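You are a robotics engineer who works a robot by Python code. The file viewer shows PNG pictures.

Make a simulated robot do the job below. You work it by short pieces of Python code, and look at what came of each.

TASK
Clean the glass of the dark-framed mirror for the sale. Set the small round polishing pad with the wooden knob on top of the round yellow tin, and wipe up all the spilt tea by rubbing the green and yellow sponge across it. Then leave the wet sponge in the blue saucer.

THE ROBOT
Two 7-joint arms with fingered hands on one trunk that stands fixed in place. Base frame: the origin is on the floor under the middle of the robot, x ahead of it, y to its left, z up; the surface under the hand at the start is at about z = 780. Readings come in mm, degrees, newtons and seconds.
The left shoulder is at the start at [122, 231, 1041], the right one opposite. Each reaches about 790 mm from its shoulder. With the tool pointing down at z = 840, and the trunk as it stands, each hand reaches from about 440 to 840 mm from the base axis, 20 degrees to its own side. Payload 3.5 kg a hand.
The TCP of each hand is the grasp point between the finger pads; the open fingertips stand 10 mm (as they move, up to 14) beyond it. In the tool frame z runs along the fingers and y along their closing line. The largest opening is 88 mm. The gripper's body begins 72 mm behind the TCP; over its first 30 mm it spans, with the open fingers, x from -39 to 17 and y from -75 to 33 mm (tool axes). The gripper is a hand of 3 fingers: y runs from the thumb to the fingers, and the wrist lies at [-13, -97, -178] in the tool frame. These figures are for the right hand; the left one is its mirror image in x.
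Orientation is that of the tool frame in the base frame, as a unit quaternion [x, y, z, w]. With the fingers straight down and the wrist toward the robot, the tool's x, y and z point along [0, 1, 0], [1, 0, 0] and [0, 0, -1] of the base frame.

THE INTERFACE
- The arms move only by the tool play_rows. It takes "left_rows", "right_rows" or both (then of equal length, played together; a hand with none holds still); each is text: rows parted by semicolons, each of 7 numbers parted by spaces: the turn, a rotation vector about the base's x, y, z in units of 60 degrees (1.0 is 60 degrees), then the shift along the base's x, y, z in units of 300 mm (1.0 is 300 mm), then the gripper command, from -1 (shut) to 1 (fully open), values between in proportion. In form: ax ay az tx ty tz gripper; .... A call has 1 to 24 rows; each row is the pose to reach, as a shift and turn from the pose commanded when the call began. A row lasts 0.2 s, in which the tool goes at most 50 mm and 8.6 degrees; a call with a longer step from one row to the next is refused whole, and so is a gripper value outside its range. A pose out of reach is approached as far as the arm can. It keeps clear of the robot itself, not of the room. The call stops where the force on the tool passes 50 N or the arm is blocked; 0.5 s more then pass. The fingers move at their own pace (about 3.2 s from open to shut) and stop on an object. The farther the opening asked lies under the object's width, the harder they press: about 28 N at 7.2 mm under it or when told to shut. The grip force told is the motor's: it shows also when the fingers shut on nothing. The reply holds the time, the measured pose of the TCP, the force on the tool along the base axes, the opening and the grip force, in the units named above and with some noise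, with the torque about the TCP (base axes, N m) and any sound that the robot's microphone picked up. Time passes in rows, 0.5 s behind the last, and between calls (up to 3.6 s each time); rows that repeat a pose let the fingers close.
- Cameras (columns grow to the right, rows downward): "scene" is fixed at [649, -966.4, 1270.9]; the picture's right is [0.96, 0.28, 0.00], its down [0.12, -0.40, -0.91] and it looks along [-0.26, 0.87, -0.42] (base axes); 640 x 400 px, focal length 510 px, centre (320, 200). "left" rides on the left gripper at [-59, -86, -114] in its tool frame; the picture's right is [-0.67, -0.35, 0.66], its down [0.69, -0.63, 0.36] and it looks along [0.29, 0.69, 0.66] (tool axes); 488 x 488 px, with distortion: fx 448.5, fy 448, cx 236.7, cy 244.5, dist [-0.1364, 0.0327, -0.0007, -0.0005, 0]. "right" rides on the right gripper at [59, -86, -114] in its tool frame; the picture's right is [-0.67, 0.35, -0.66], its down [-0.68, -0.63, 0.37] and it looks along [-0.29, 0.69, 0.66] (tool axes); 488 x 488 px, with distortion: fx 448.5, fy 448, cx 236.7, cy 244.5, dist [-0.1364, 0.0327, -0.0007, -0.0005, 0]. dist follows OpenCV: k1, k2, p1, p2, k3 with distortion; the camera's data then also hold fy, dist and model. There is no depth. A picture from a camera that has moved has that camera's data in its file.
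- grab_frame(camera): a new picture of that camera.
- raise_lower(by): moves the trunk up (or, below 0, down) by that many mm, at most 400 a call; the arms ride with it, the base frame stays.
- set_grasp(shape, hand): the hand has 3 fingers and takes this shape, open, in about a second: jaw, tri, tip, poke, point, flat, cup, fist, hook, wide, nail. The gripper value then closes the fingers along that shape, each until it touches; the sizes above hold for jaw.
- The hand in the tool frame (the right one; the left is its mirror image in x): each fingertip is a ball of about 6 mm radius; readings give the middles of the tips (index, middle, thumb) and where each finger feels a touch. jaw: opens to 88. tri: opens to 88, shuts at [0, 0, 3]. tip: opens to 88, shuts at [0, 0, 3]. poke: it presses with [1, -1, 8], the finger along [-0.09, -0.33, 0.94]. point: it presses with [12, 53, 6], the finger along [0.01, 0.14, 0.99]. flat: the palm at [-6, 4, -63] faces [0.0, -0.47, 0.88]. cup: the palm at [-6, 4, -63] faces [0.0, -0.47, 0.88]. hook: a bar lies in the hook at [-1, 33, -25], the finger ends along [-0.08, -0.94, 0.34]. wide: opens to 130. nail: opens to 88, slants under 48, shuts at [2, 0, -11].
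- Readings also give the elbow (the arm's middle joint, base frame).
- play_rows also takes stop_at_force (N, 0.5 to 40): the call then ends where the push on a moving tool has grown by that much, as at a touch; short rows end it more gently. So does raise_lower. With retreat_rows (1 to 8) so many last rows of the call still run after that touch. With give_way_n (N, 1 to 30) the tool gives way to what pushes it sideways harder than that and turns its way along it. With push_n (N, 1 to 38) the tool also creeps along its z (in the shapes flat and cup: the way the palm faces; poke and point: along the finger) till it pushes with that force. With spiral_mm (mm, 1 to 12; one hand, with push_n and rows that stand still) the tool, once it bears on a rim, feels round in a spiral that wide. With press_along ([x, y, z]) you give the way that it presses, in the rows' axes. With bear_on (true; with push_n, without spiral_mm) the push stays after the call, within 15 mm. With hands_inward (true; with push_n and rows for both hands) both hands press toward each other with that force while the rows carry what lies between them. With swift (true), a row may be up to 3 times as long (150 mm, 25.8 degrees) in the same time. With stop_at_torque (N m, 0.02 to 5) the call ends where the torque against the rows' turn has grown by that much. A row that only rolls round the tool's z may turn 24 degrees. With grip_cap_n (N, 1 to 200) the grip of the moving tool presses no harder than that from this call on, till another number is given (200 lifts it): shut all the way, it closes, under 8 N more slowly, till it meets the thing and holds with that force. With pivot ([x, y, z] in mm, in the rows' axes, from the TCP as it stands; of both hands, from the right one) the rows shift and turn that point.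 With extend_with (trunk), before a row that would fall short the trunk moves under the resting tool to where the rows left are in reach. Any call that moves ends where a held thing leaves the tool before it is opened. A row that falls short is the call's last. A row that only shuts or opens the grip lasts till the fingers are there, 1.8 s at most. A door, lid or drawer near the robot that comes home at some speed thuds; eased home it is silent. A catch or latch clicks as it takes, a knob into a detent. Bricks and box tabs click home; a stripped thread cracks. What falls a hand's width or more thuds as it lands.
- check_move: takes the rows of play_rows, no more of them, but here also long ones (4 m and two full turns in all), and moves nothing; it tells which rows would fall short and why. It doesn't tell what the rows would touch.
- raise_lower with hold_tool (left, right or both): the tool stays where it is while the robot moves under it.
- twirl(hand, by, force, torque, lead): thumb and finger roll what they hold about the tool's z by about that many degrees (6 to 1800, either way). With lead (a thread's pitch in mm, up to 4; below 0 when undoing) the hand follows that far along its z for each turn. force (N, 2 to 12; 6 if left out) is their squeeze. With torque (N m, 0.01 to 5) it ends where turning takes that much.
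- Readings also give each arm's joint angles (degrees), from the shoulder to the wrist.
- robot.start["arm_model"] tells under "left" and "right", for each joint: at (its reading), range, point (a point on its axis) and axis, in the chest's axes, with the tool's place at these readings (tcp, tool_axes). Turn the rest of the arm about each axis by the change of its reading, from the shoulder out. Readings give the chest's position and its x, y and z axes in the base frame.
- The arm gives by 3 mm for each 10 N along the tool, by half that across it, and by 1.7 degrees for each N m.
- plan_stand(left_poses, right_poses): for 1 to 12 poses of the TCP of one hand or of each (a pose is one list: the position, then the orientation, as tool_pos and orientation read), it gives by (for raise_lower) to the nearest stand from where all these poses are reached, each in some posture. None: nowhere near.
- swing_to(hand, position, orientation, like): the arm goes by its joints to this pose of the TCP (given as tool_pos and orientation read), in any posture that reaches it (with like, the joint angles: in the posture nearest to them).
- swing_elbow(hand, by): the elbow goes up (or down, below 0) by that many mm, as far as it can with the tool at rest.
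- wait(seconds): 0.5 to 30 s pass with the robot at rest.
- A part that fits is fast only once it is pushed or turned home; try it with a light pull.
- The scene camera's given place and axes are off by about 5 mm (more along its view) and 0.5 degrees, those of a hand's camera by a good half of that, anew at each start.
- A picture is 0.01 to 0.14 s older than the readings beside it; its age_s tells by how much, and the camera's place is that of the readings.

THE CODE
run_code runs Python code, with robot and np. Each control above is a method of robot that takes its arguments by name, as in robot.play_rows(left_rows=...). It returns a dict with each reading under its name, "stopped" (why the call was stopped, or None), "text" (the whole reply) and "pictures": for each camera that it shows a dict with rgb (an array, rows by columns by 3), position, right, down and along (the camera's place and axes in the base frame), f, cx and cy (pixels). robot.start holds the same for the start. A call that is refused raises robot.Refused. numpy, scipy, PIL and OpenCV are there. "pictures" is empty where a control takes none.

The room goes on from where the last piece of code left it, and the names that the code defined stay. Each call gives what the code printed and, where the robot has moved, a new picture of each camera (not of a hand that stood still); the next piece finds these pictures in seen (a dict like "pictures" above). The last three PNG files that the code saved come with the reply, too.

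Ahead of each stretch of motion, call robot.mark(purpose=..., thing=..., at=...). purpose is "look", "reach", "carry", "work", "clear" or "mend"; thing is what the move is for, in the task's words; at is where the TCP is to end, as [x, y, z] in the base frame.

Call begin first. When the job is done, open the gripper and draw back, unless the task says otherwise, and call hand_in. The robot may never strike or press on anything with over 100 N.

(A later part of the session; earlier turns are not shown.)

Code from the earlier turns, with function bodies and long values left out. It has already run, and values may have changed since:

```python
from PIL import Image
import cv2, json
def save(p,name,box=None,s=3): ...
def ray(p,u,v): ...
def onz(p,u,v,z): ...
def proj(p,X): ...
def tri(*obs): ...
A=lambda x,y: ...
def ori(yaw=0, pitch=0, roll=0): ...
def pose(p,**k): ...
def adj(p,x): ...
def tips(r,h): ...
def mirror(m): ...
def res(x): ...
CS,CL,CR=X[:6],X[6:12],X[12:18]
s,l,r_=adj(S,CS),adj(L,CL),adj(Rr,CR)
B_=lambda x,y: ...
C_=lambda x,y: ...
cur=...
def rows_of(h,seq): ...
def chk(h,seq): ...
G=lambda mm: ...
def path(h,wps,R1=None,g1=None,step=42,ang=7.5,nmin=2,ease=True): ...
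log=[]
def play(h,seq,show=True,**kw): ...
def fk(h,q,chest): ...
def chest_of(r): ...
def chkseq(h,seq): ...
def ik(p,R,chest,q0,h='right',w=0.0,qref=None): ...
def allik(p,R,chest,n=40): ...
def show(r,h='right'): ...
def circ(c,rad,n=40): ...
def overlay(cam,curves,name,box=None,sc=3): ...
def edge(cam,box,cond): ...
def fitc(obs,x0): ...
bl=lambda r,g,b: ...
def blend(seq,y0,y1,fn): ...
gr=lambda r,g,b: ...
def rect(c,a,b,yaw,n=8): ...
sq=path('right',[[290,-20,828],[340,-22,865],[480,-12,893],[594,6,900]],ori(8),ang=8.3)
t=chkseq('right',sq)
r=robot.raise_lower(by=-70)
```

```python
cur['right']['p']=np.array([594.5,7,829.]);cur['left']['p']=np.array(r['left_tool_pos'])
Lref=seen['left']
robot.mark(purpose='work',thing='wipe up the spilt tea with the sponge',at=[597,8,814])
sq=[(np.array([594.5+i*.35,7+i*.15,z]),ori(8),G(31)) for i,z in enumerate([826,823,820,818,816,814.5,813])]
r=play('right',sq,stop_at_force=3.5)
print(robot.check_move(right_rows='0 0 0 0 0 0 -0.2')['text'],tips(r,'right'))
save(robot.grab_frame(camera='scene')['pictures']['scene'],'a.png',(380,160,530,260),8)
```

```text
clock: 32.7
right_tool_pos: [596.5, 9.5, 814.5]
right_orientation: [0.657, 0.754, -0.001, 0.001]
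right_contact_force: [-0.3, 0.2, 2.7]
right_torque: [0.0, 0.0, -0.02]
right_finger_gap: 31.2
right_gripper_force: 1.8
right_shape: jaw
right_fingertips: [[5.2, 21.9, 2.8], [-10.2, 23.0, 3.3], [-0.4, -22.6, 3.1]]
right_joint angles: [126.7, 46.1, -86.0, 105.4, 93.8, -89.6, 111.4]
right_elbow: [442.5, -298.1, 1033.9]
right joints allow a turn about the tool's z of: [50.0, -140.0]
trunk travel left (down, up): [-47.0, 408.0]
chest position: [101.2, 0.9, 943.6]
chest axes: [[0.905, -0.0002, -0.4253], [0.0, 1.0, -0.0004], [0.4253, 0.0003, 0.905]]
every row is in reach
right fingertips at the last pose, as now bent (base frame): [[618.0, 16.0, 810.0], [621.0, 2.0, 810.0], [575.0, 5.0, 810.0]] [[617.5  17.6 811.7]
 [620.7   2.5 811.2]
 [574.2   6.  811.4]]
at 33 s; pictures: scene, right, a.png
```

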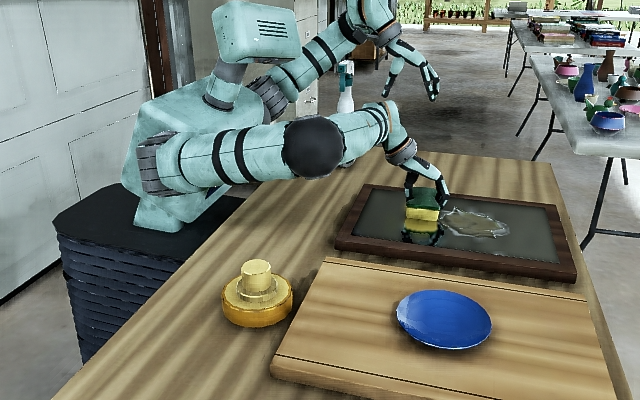

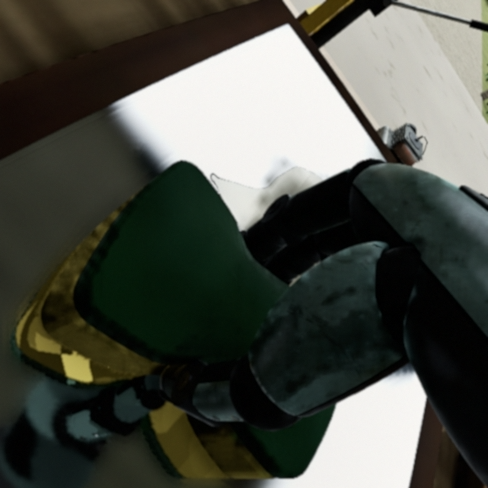

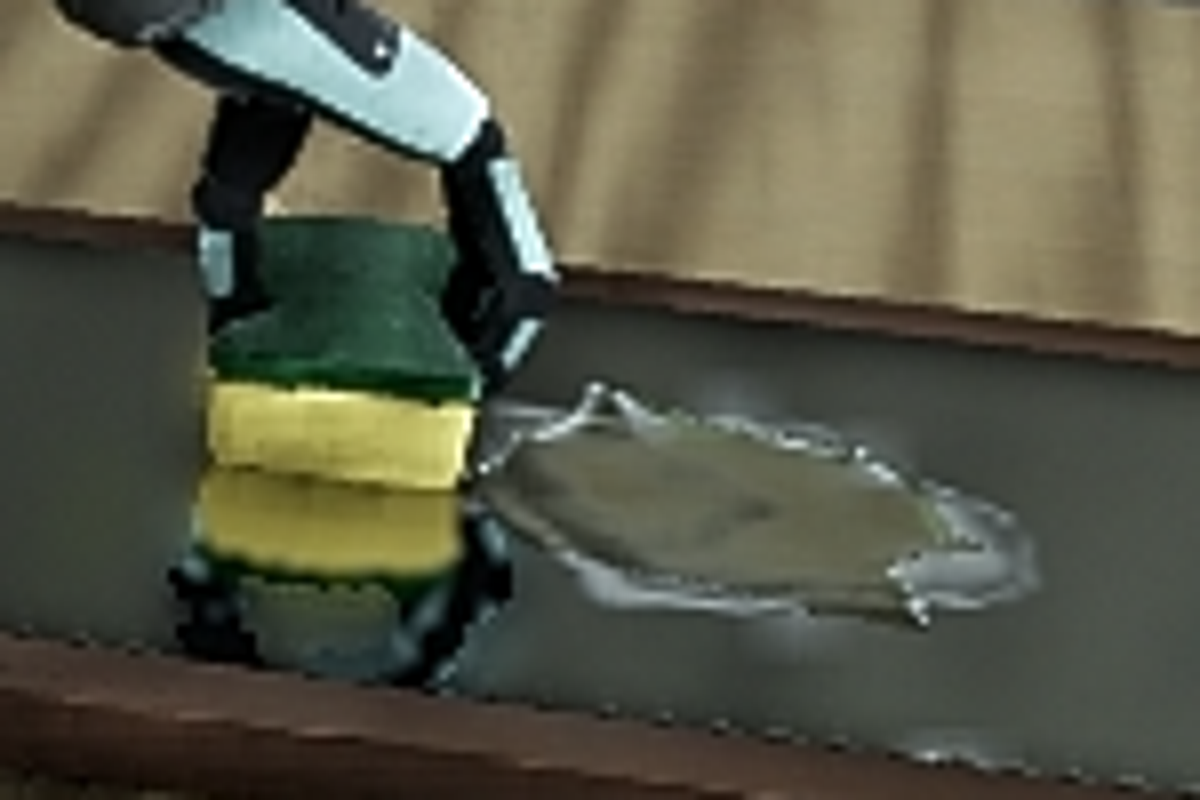

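```python
Z=813
sq=path('right',[[680,10,Z],[760,6,Z],[780,-20,Z],[760,-46,Z],[680,-48,Z],[598,-46,Z]],step=19,nmin=24)
t=chkseq('right',sq);print(len(sq),t)
if t.startswith('every'): r=play('right',sq)
def look():
    global sc_,lf_
    sc_=robot.grab_frame(camera='scene')['pictures']['scene'];lf_=robot.grab_frame(camera='left')['pictures']['left']
    save(sc_,'a.png',(370,160,570,270),7);save(lf_,'b.png',(270,0,488,330),4)
look()
```

```text
24 every row is in reach
right fingertips at the last pose, as now bent (base frame): [[620.0, -37.0, 809.0], [623.0, -52.0, 809.0], [576.0, -49.0, 810.0]]
clock: 38.1
right_tool_pos: [601.1, -46.0, 815.1]
right_orientation: [0.658, 0.753, -0.001, 0.002]
right_contact_force: [0.2, -0.1, 3.0]
right_torque: [-0.01, -0.05, -0.03]
right_finger_gap: 31.7
right_gripper_force: 6.4
right_shape: jaw
right_fingertips: [[5.3, 23.1, 4.0], [-9.9, 24.1, 4.2], [-0.4, -22.6, 3.1]]
right_joint angles: [124.0, 56.1, -84.7, 111.6, 92.5, -88.1, 107.0]
right_elbow: [427.1, -347.9, 1026.2]
right joints allow a turn about the tool's z of: [90.0, -130.0]
trunk travel left (down, up): [-47.0, 408.0]
chest position: [102.4, 1.2, 941.4]
chest axes: [[0.904, -0.0001, -0.4274], [0.0, 1.0, -0.0003], [0.4274, 0.0002, 0.904]]
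at 38 s; pictures: scene, right, a.png, b.png
```

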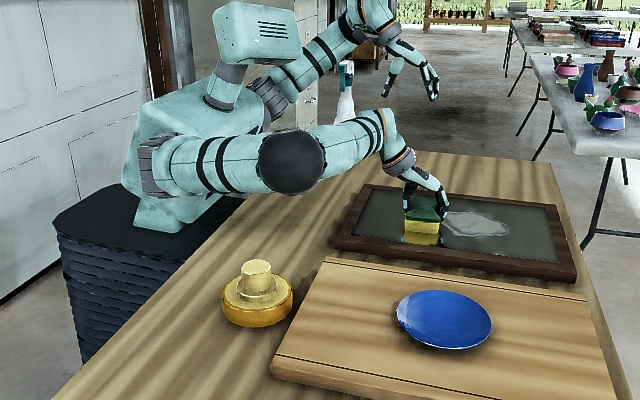

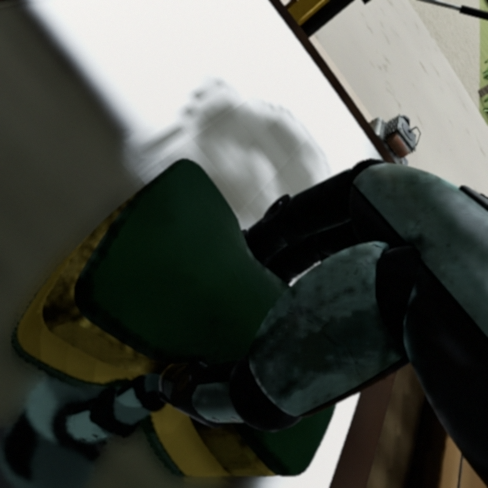

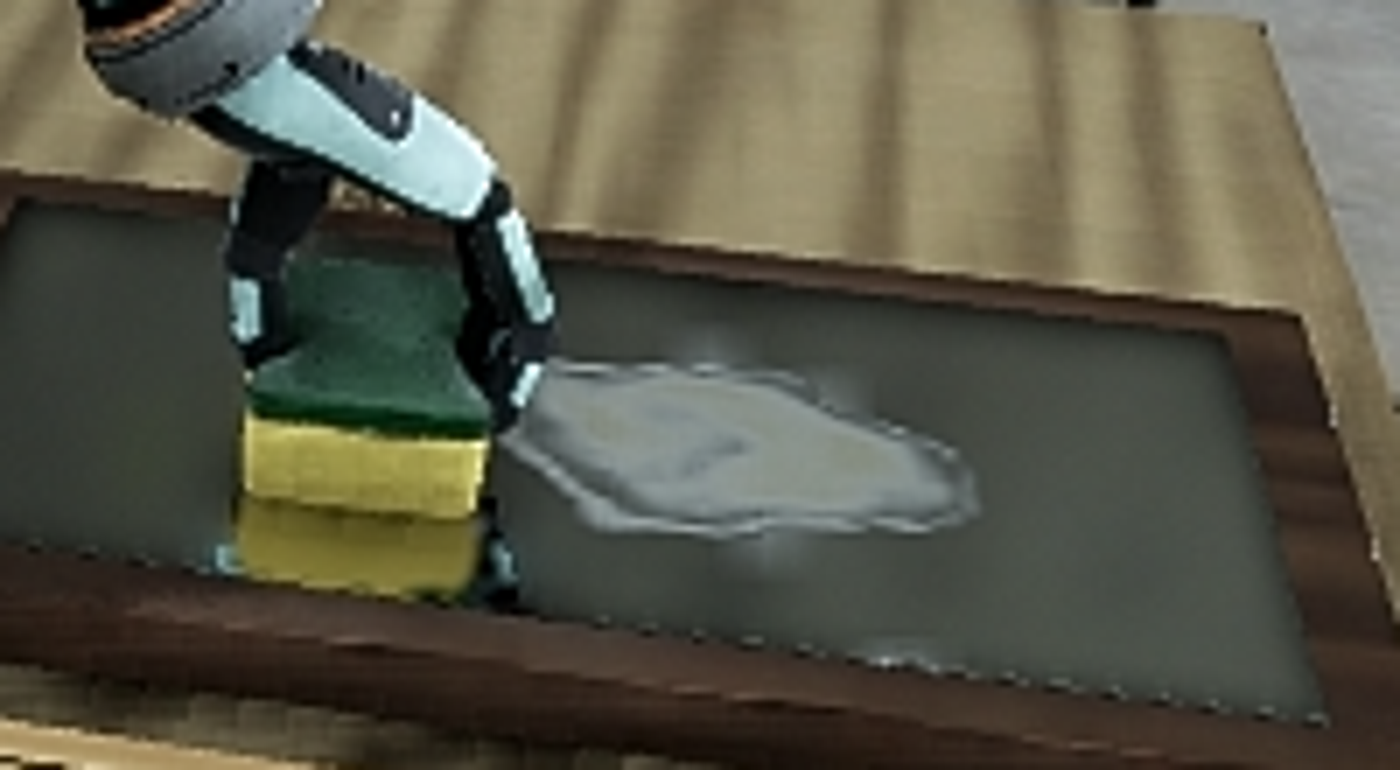

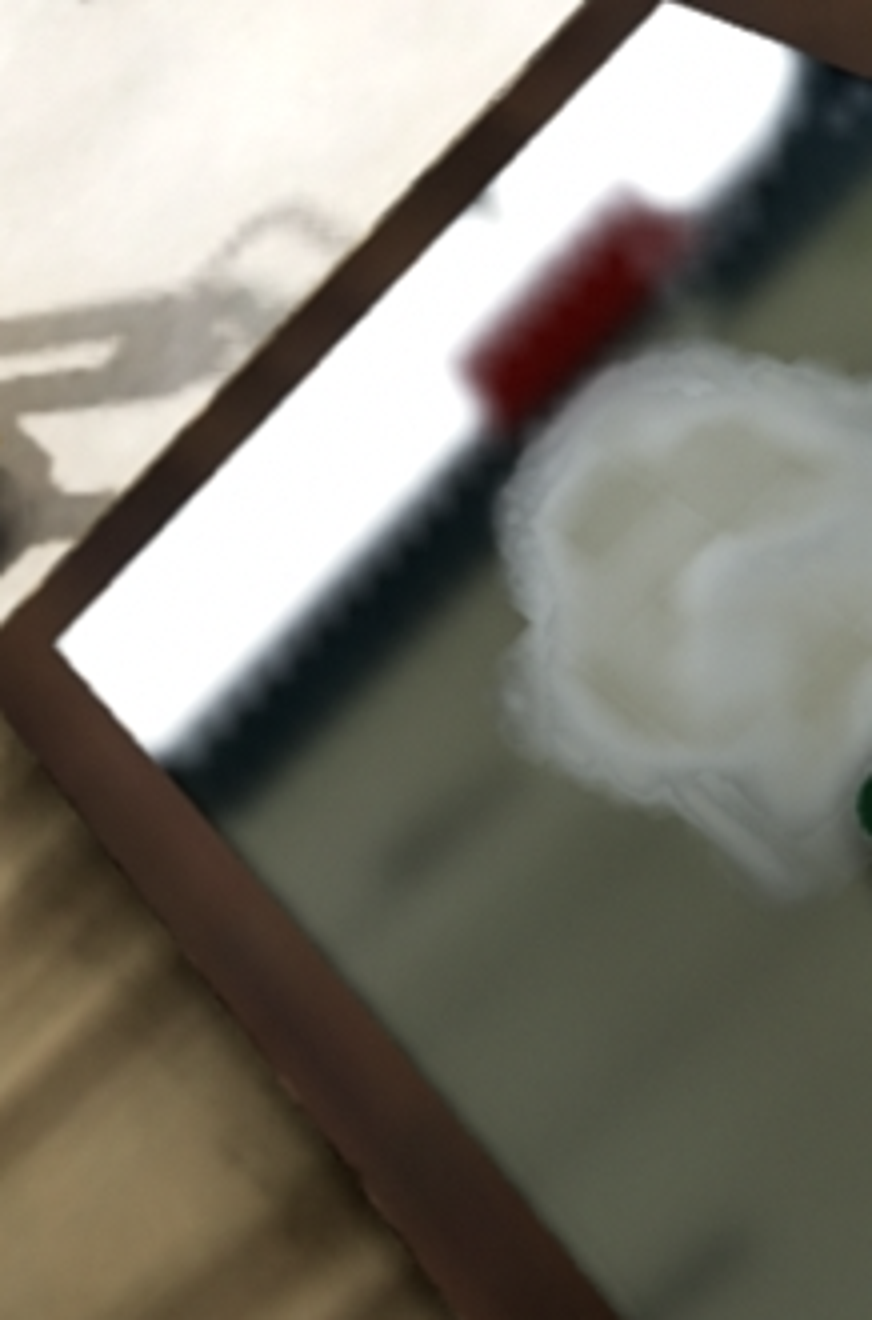

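```python
xs=np.arange(470,850,1.);ys=np.arange(100,-140,-1.);XX,YY=np.meshgrid(xs,ys)
def top(cam,z=801):
    uv=proj(cam,np.stack([XX.ravel(),YY.ravel(),np.full(XX.size,z)],1)).reshape(*XX.shape,2).astype(np.float32)-.5
    return cv2.remap(cam['rgb'],uv[...,0],uv[...,1],cv2.INTER_CUBIC)
hist=[]
def tops():
    a=top(adj(sc_,CS));b=top(adj(lf_,CL));hist.append((a,b))
    im=np.concatenate([np.concatenate(h,1) for h in hist[-2:]],0)
    im=cv2.resize(np.clip(im*1.5,0,255).astype(np.uint8),None,fx=2,fy=2,interpolation=cv2.INTER_CUBIC)
    for x in range(500,850,50):
        for o in(0,760): cv2.putText(im,'|%d'%x,(o+(x-470)*2,12),0,.4,(255,255,0))
    for y in range(-100,100,50):
        for o in(0,480): cv2.putText(im,'_%d'%y,(0,o+(100-y)*2),0,.4,(255,255,0))
    Image.fromarray(im).save('c.png')
tops()
Z=811.5
def stroke(wps,step=40):
    p=cur['right']['p'];out=[]
    for w in wps:
        w=np.array(w,float);n=int(np.ceil(np.linalg.norm(w-p)/step))
        out+=[(p+(w-p)*(i+1)/n,cur['right']['R'],cur['right']['g']) for i in range(n)];p=w
    return out
sq=stroke([[770,-38,Z],[622,-20,Z],[770,-4,Z],[620,10,Z],[770,0,Z]],38)
t=chkseq('right',sq);print(len(sq),t)
if t.startswith('every'): r=play('right',sq)
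look();tops()
```

```text
21 every row is in reach
right fingertips at the last pose, as now bent (base frame): [[791.0, 9.0, 809.0], [794.0, -6.0, 808.0], [749.0, -2.0, 810.0]]
clock: 42.9
right_tool_pos: [768.7, 2.0, 812.2]
right_orientation: [0.657, 0.753, -0.003, -0.001]
right_contact_force: [-1.3, 0.7, 4.2]
right_torque: [-0.01, 0.02, -0.03]
right_finger_gap: 31.7
right_gripper_force: 11.6
right_shape: jaw
right_fingertips: [[4.5, 21.1, 3.4], [-10.1, 21.0, 2.9], [-0.4, -23.0, 2.8]]
right_joint angles: [120.0, 29.3, -78.6, 51.9, 93.1, -76.5, 67.6]
right_elbow: [459.8, -219.7, 981.0]
right joints allow a turn about the tool's z of: [40.0, -50.0]
trunk travel left (down, up): [-47.0, 408.0]
chest position: [101.6, 0.5, 943.1]
chest axes: [[0.905, -0.0005, -0.4254], [0.0001, 1.0, -0.0008], [0.4254, 0.0007, 0.905]]
at 43 s; pictures: scene, right, a.png, b.png, c.png
```

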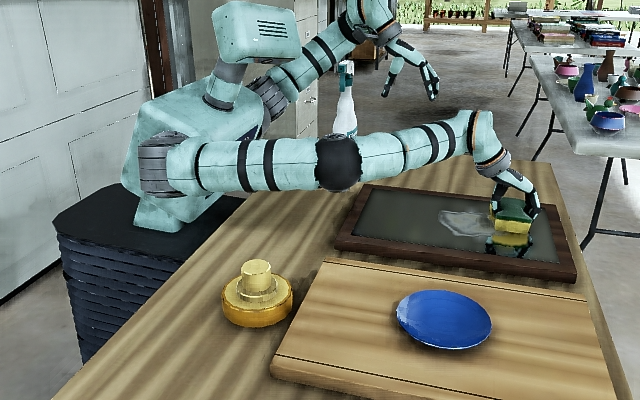

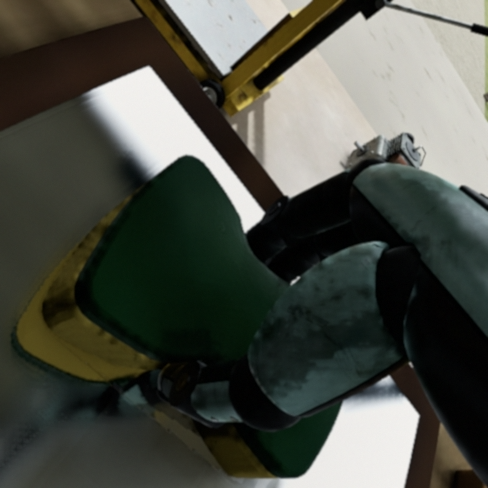

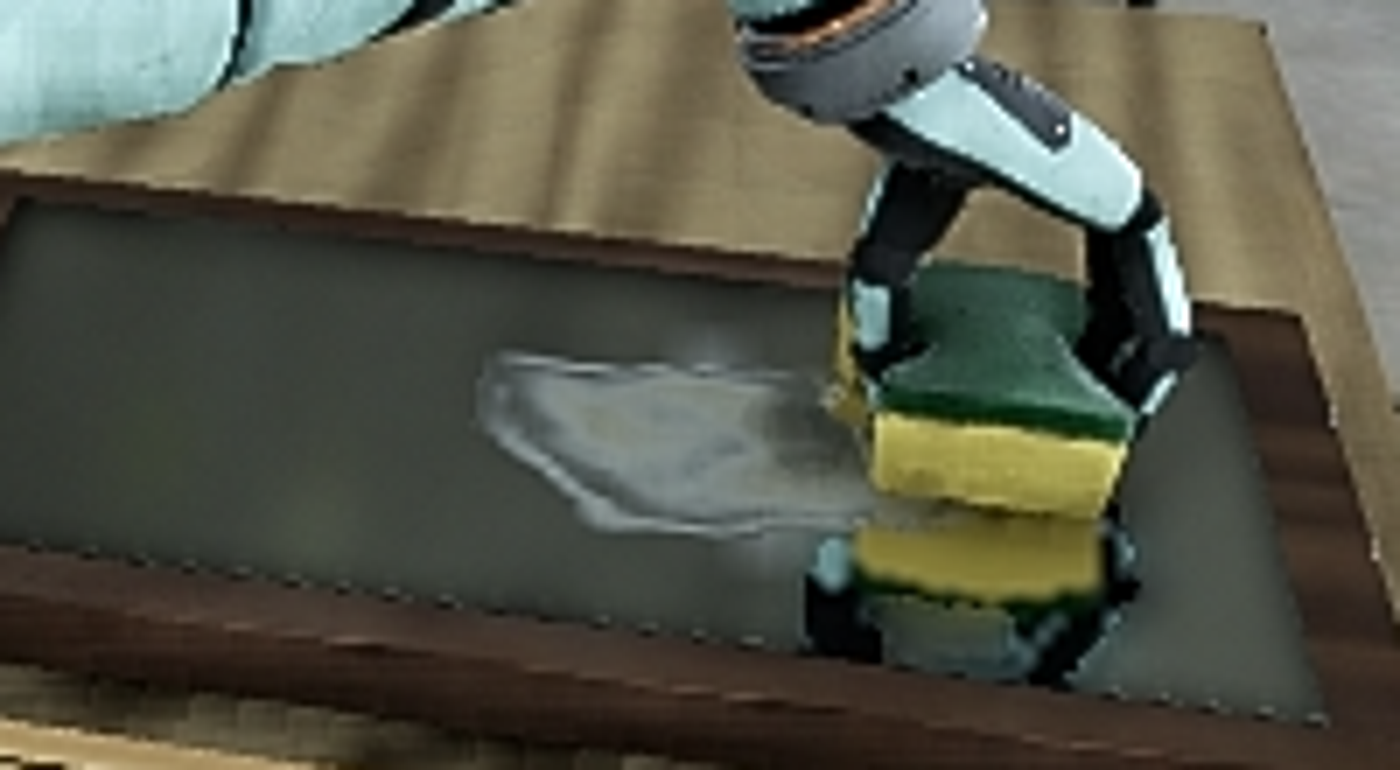

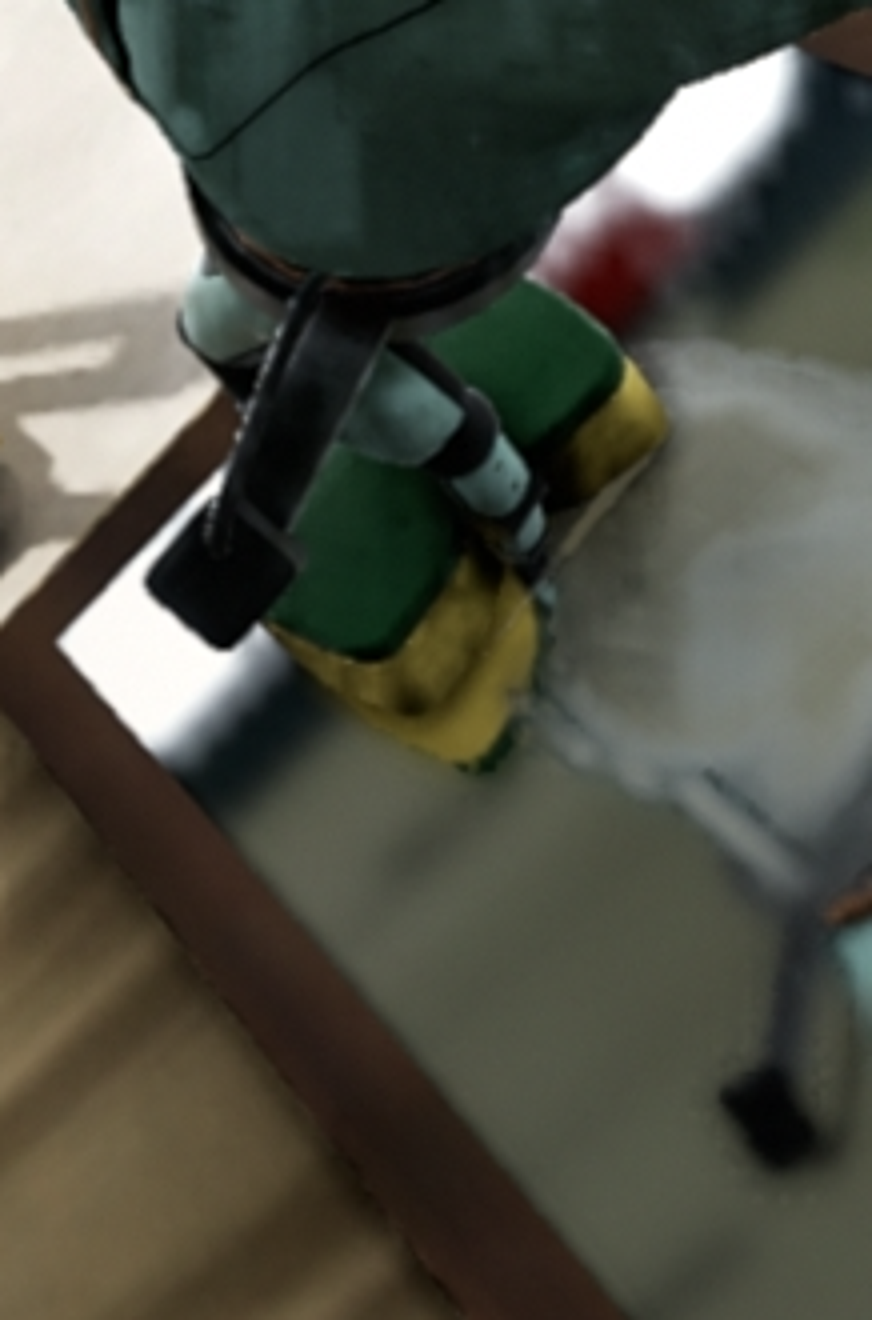

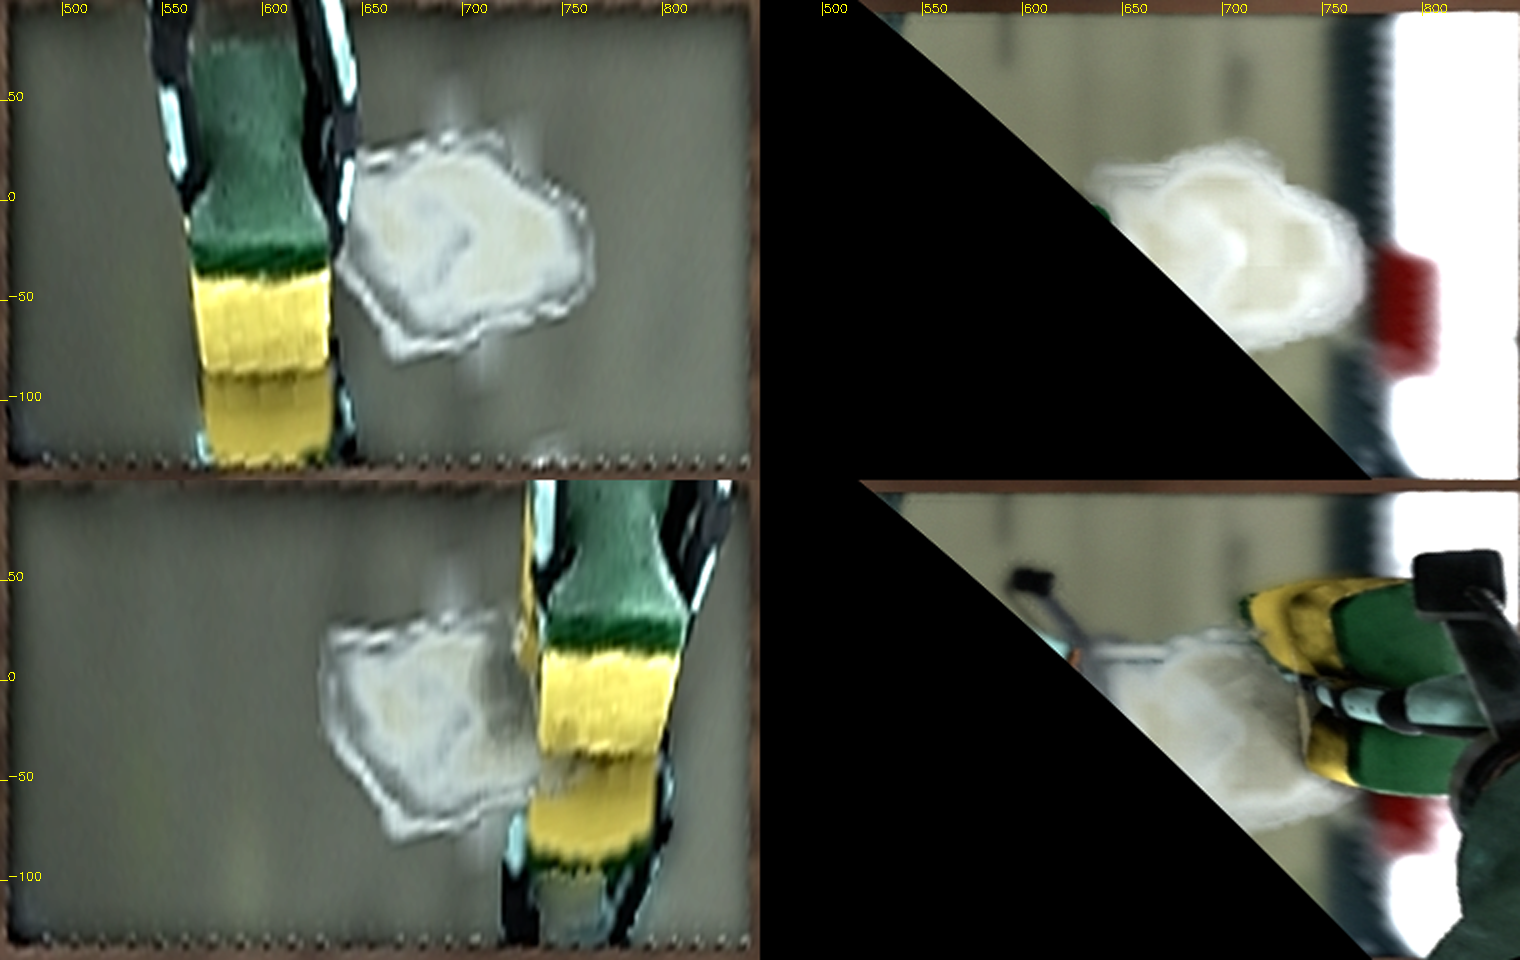

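```python
def box(a,x0,x1,y0,y1):return a[100-y1:100-y0,x0-470:x1-470].reshape(-1,3).mean(0)
t0=top(s)
for a,b in [(t0,None)]+hist:
    print('scene',box(a,660,675,-20,0),box(a,685,700,0,15),box(a,685,700,-35,-20),box(a,680,700,-60,-45),box(a,663,675,-76,-66),'bg',box(a,660,700,-120,-95))
    if b is not None:print('  left',box(b,660,675,-10,0),box(b,685,700,0,15),box(b,690,700,-30,-20),'bg',box(b,660,690,50,80))
Image.fromarray(cv2.resize(np.concatenate([np.clip((h[0][50:200,140:320].astype(float)-50)*3,0,255).astype(np.uint8) for h in [(t0,)]+hist],1),None,fx=3,fy=3,interpolation=cv2.INTER_CUBIC)).save('c.png')
```

```text
scene [94.6 95.6 75.8] [ 98.7 102.7  82.4] [91.8 95.4 79.9] [ 95.9 100.8  88.2] [133.8 144.8 144.9] bg [61.5 66.8 60. ]
scene [135.4 144.1 136.3] [136.1 145.7 139.6] [128.5 140.2 140.2] [133.8 145.5 145.2] [129.1 140.6 140.6] bg [61.  66.8 59.8]
  left [140.1 144.7 137.1] [140.6 143.8 132.7] [152.9 157.5 152.1] bg [83.2 85.8 70.7]
scene [126.  135.1 126.7] [125.3 135.2 127.6] [119.  130.8 129.3] [121.5 133.3 132.1] [123.1 134.1 133.1] bg [61.7 67.4 60.6]
  left [122.2 127.5 121.7] [102.5 106.3  96.9] [114.3 119.6 113.5] bg [80.6 83.2 68.3]
at 43 s; pictures: c.png
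```

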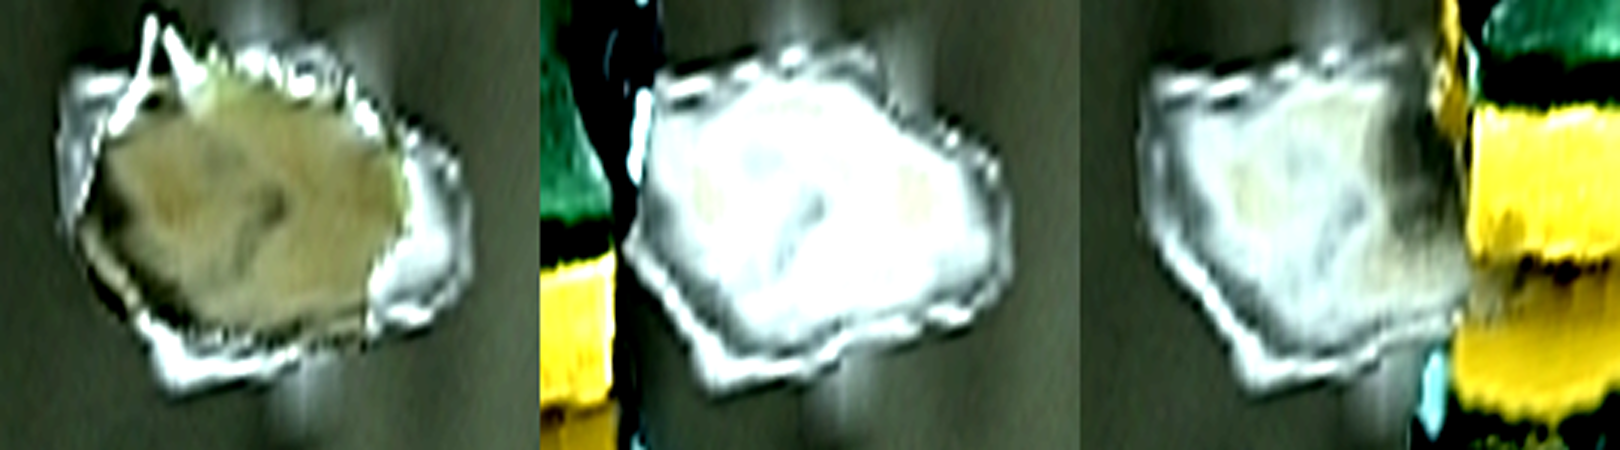

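```python
sq=stroke([[628,-4,Z],[765,-12,Z],[628,-20,Z],[765,-28,Z],[630,-36,Z],[765,-42,Z],[598,-46,Z]],48)
t=chkseq('right',sq);print(len(sq),t)
if t.startswith('every'): r=play('right',sq)
look();tops()
def stats():
  for a,b in hist:
    print('scene',*[round(box(a,*k).mean()) for k in[(660,675,-20,0),(685,700,0,15),(685,700,-35,-20),(680,700,-60,-45),(663,675,-76,-66),(725,745,-30,-10),(750,760,-40,-20)]],'bg',round(box(a,660,700,-120,-95).mean()),' left',*[round(box(b,*k).mean()) for k in[(660,675,-10,0),(685,700,0,15),(690,700,-30,-20),(725,745,-30,-10),(660,690,50,80)]])
stats()
```

```text
22 every row is in reach
right fingertips at the last pose, as now bent (base frame): [[616.0, -38.0, 809.0], [620.0, -52.0, 809.0], [580.0, -48.0, 810.0]]
clock: 48.1
right_tool_pos: [595.3, -45.9, 812.7]
right_orientation: [0.658, 0.753, 0.002, 0.003]
right_contact_force: [2.0, -0.2, 7.1]
right_torque: [-0.01, -0.09, 0.0]
right_finger_gap: 30.9
right_gripper_force: 0.8
right_shape: jaw
right_fingertips: [[5.1, 23.5, 4.0], [-9.8, 23.9, 4.1], [0.5, -20.9, 3.5]]
right_touch: [-, [-6.4, 24.2, 10.9], [2.4, -25.5, 10.1]]
right_joint angles: [122.9, 56.0, -84.2, 112.8, 91.4, -88.7, 108.4]
right_elbow: [428.9, -351.4, 1023.7]
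right joints allow a turn about the tool's z of: [90.0, -130.0]
trunk travel left (down, up): [-47.0, 408.0]
chest position: [101.3, -0.2, 944.5]
chest axes: [[0.9055, -0.0001, -0.4243], [0.0, 1.0, -0.0002], [0.4243, 0.0002, 0.9055]]
scene 139 140 136 141 137 138 127 bg 63  left 141 139 154 142 80
scene 129 129 126 129 130 82 90 bg 63  left 124 102 116 59 77
scene 139 140 136 141 138 138 127 bg 63  left 133 129 143 131 73
at 48 s; pictures: scene, right, a.png, b.png, c.png
```

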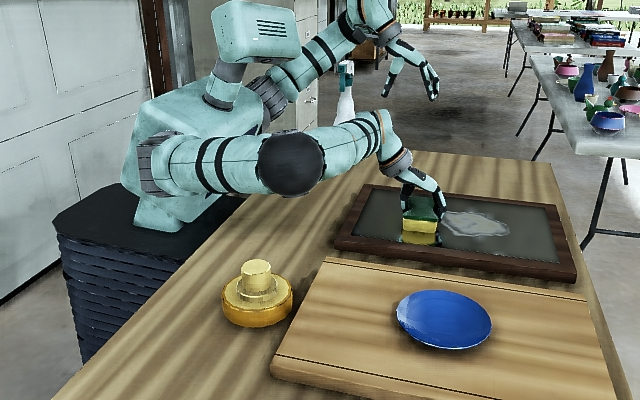

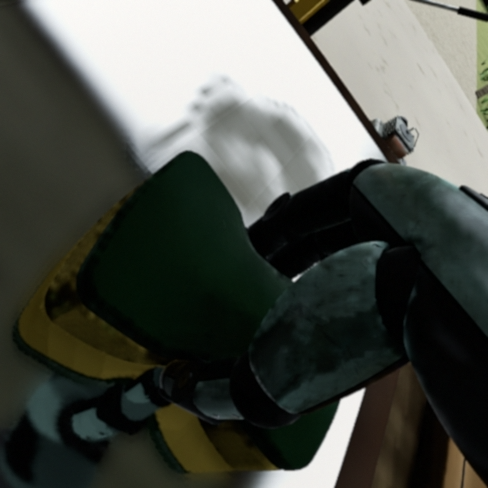

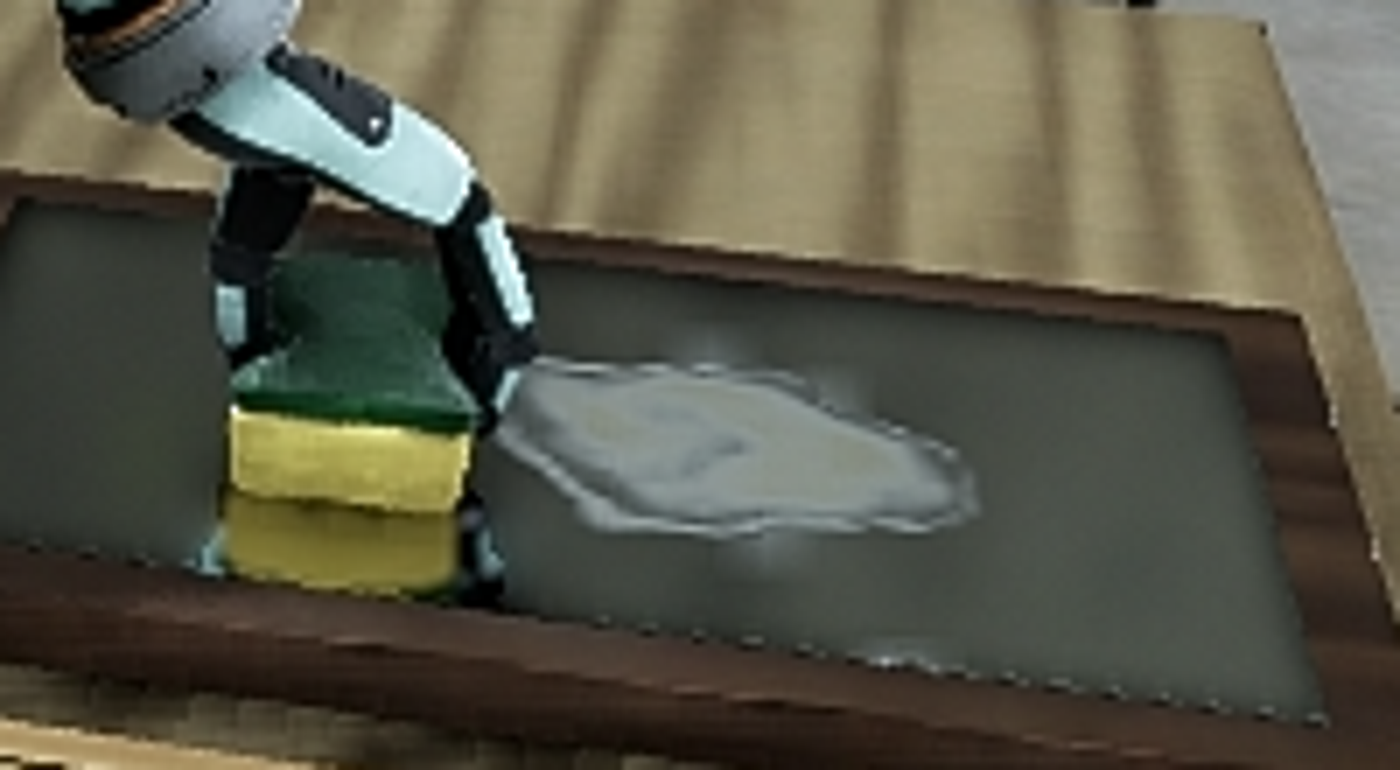

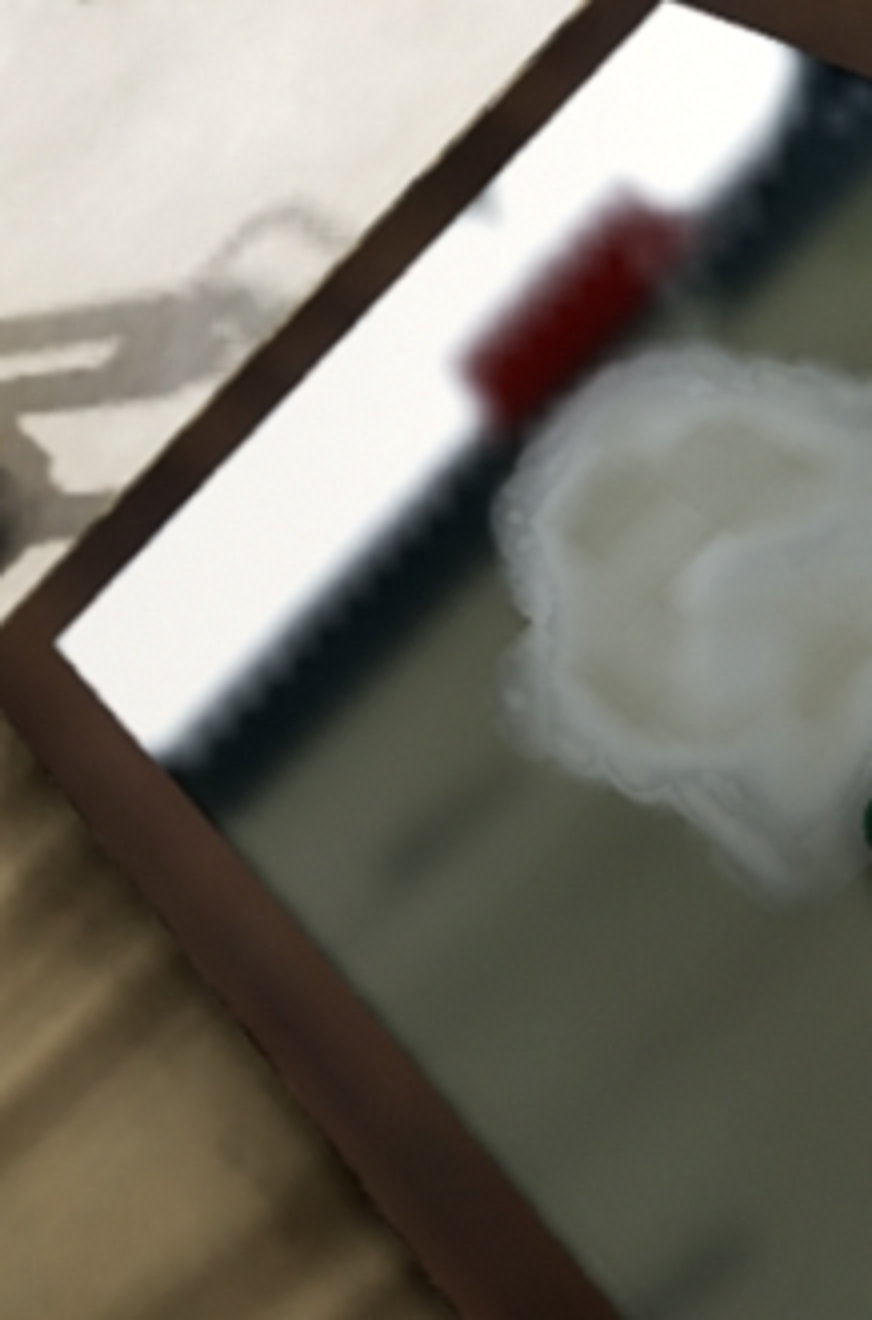

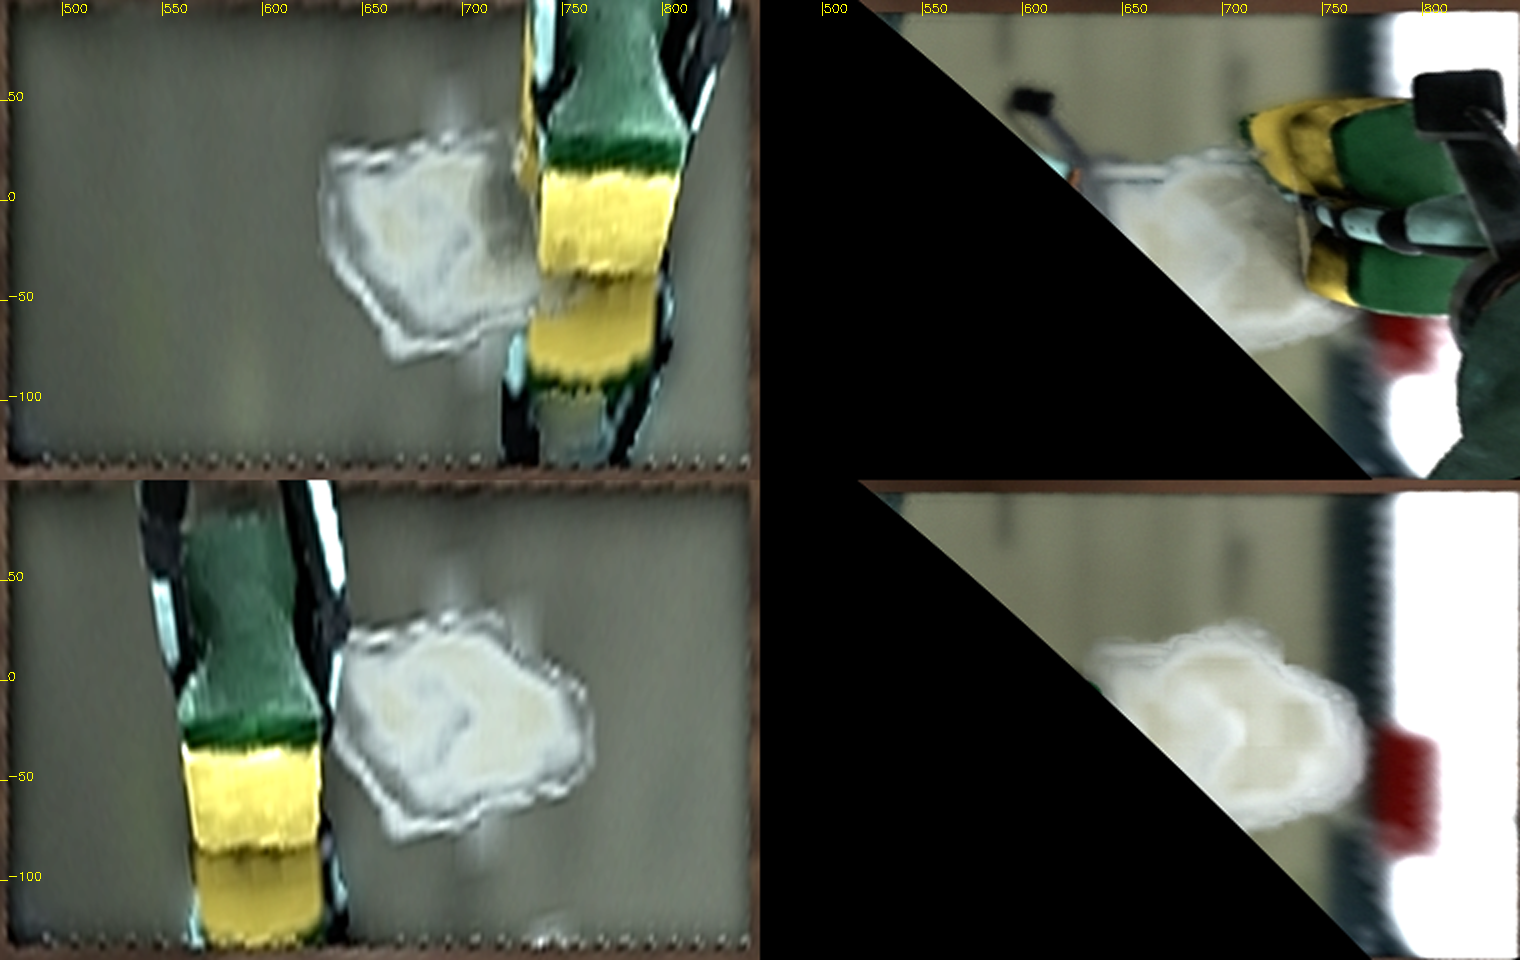

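```python
d=hist[2][0].astype(float)-hist[0][0];d0=hist[2][0].astype(float)-t0
dl=hist[2][1].astype(float)*1.08-hist[0][1]
im=np.concatenate([np.concatenate([128+d*6,128+d0*3],1),np.concatenate([128+dl*6,(hist[2][1].astype(float)-60)*2.6],1)],0)
Image.fromarray(cv2.resize(np.clip(im,0,255).astype(np.uint8),None,fx=2,fy=2,interpolation=cv2.INTER_CUBIC)).save('c.png')
rr=robot.grab_frame(camera='right')['pictures']['right']
Image.fromarray((255*(rr['rgb']/255.)**.6).astype(np.uint8)).resize((1464,1464),Image.BICUBIC).save('a.png')
save(sc_,'b.png',(210,245,310,335),9)
```

```text
at 48 s; pictures: c.png, a.png, b.png
```

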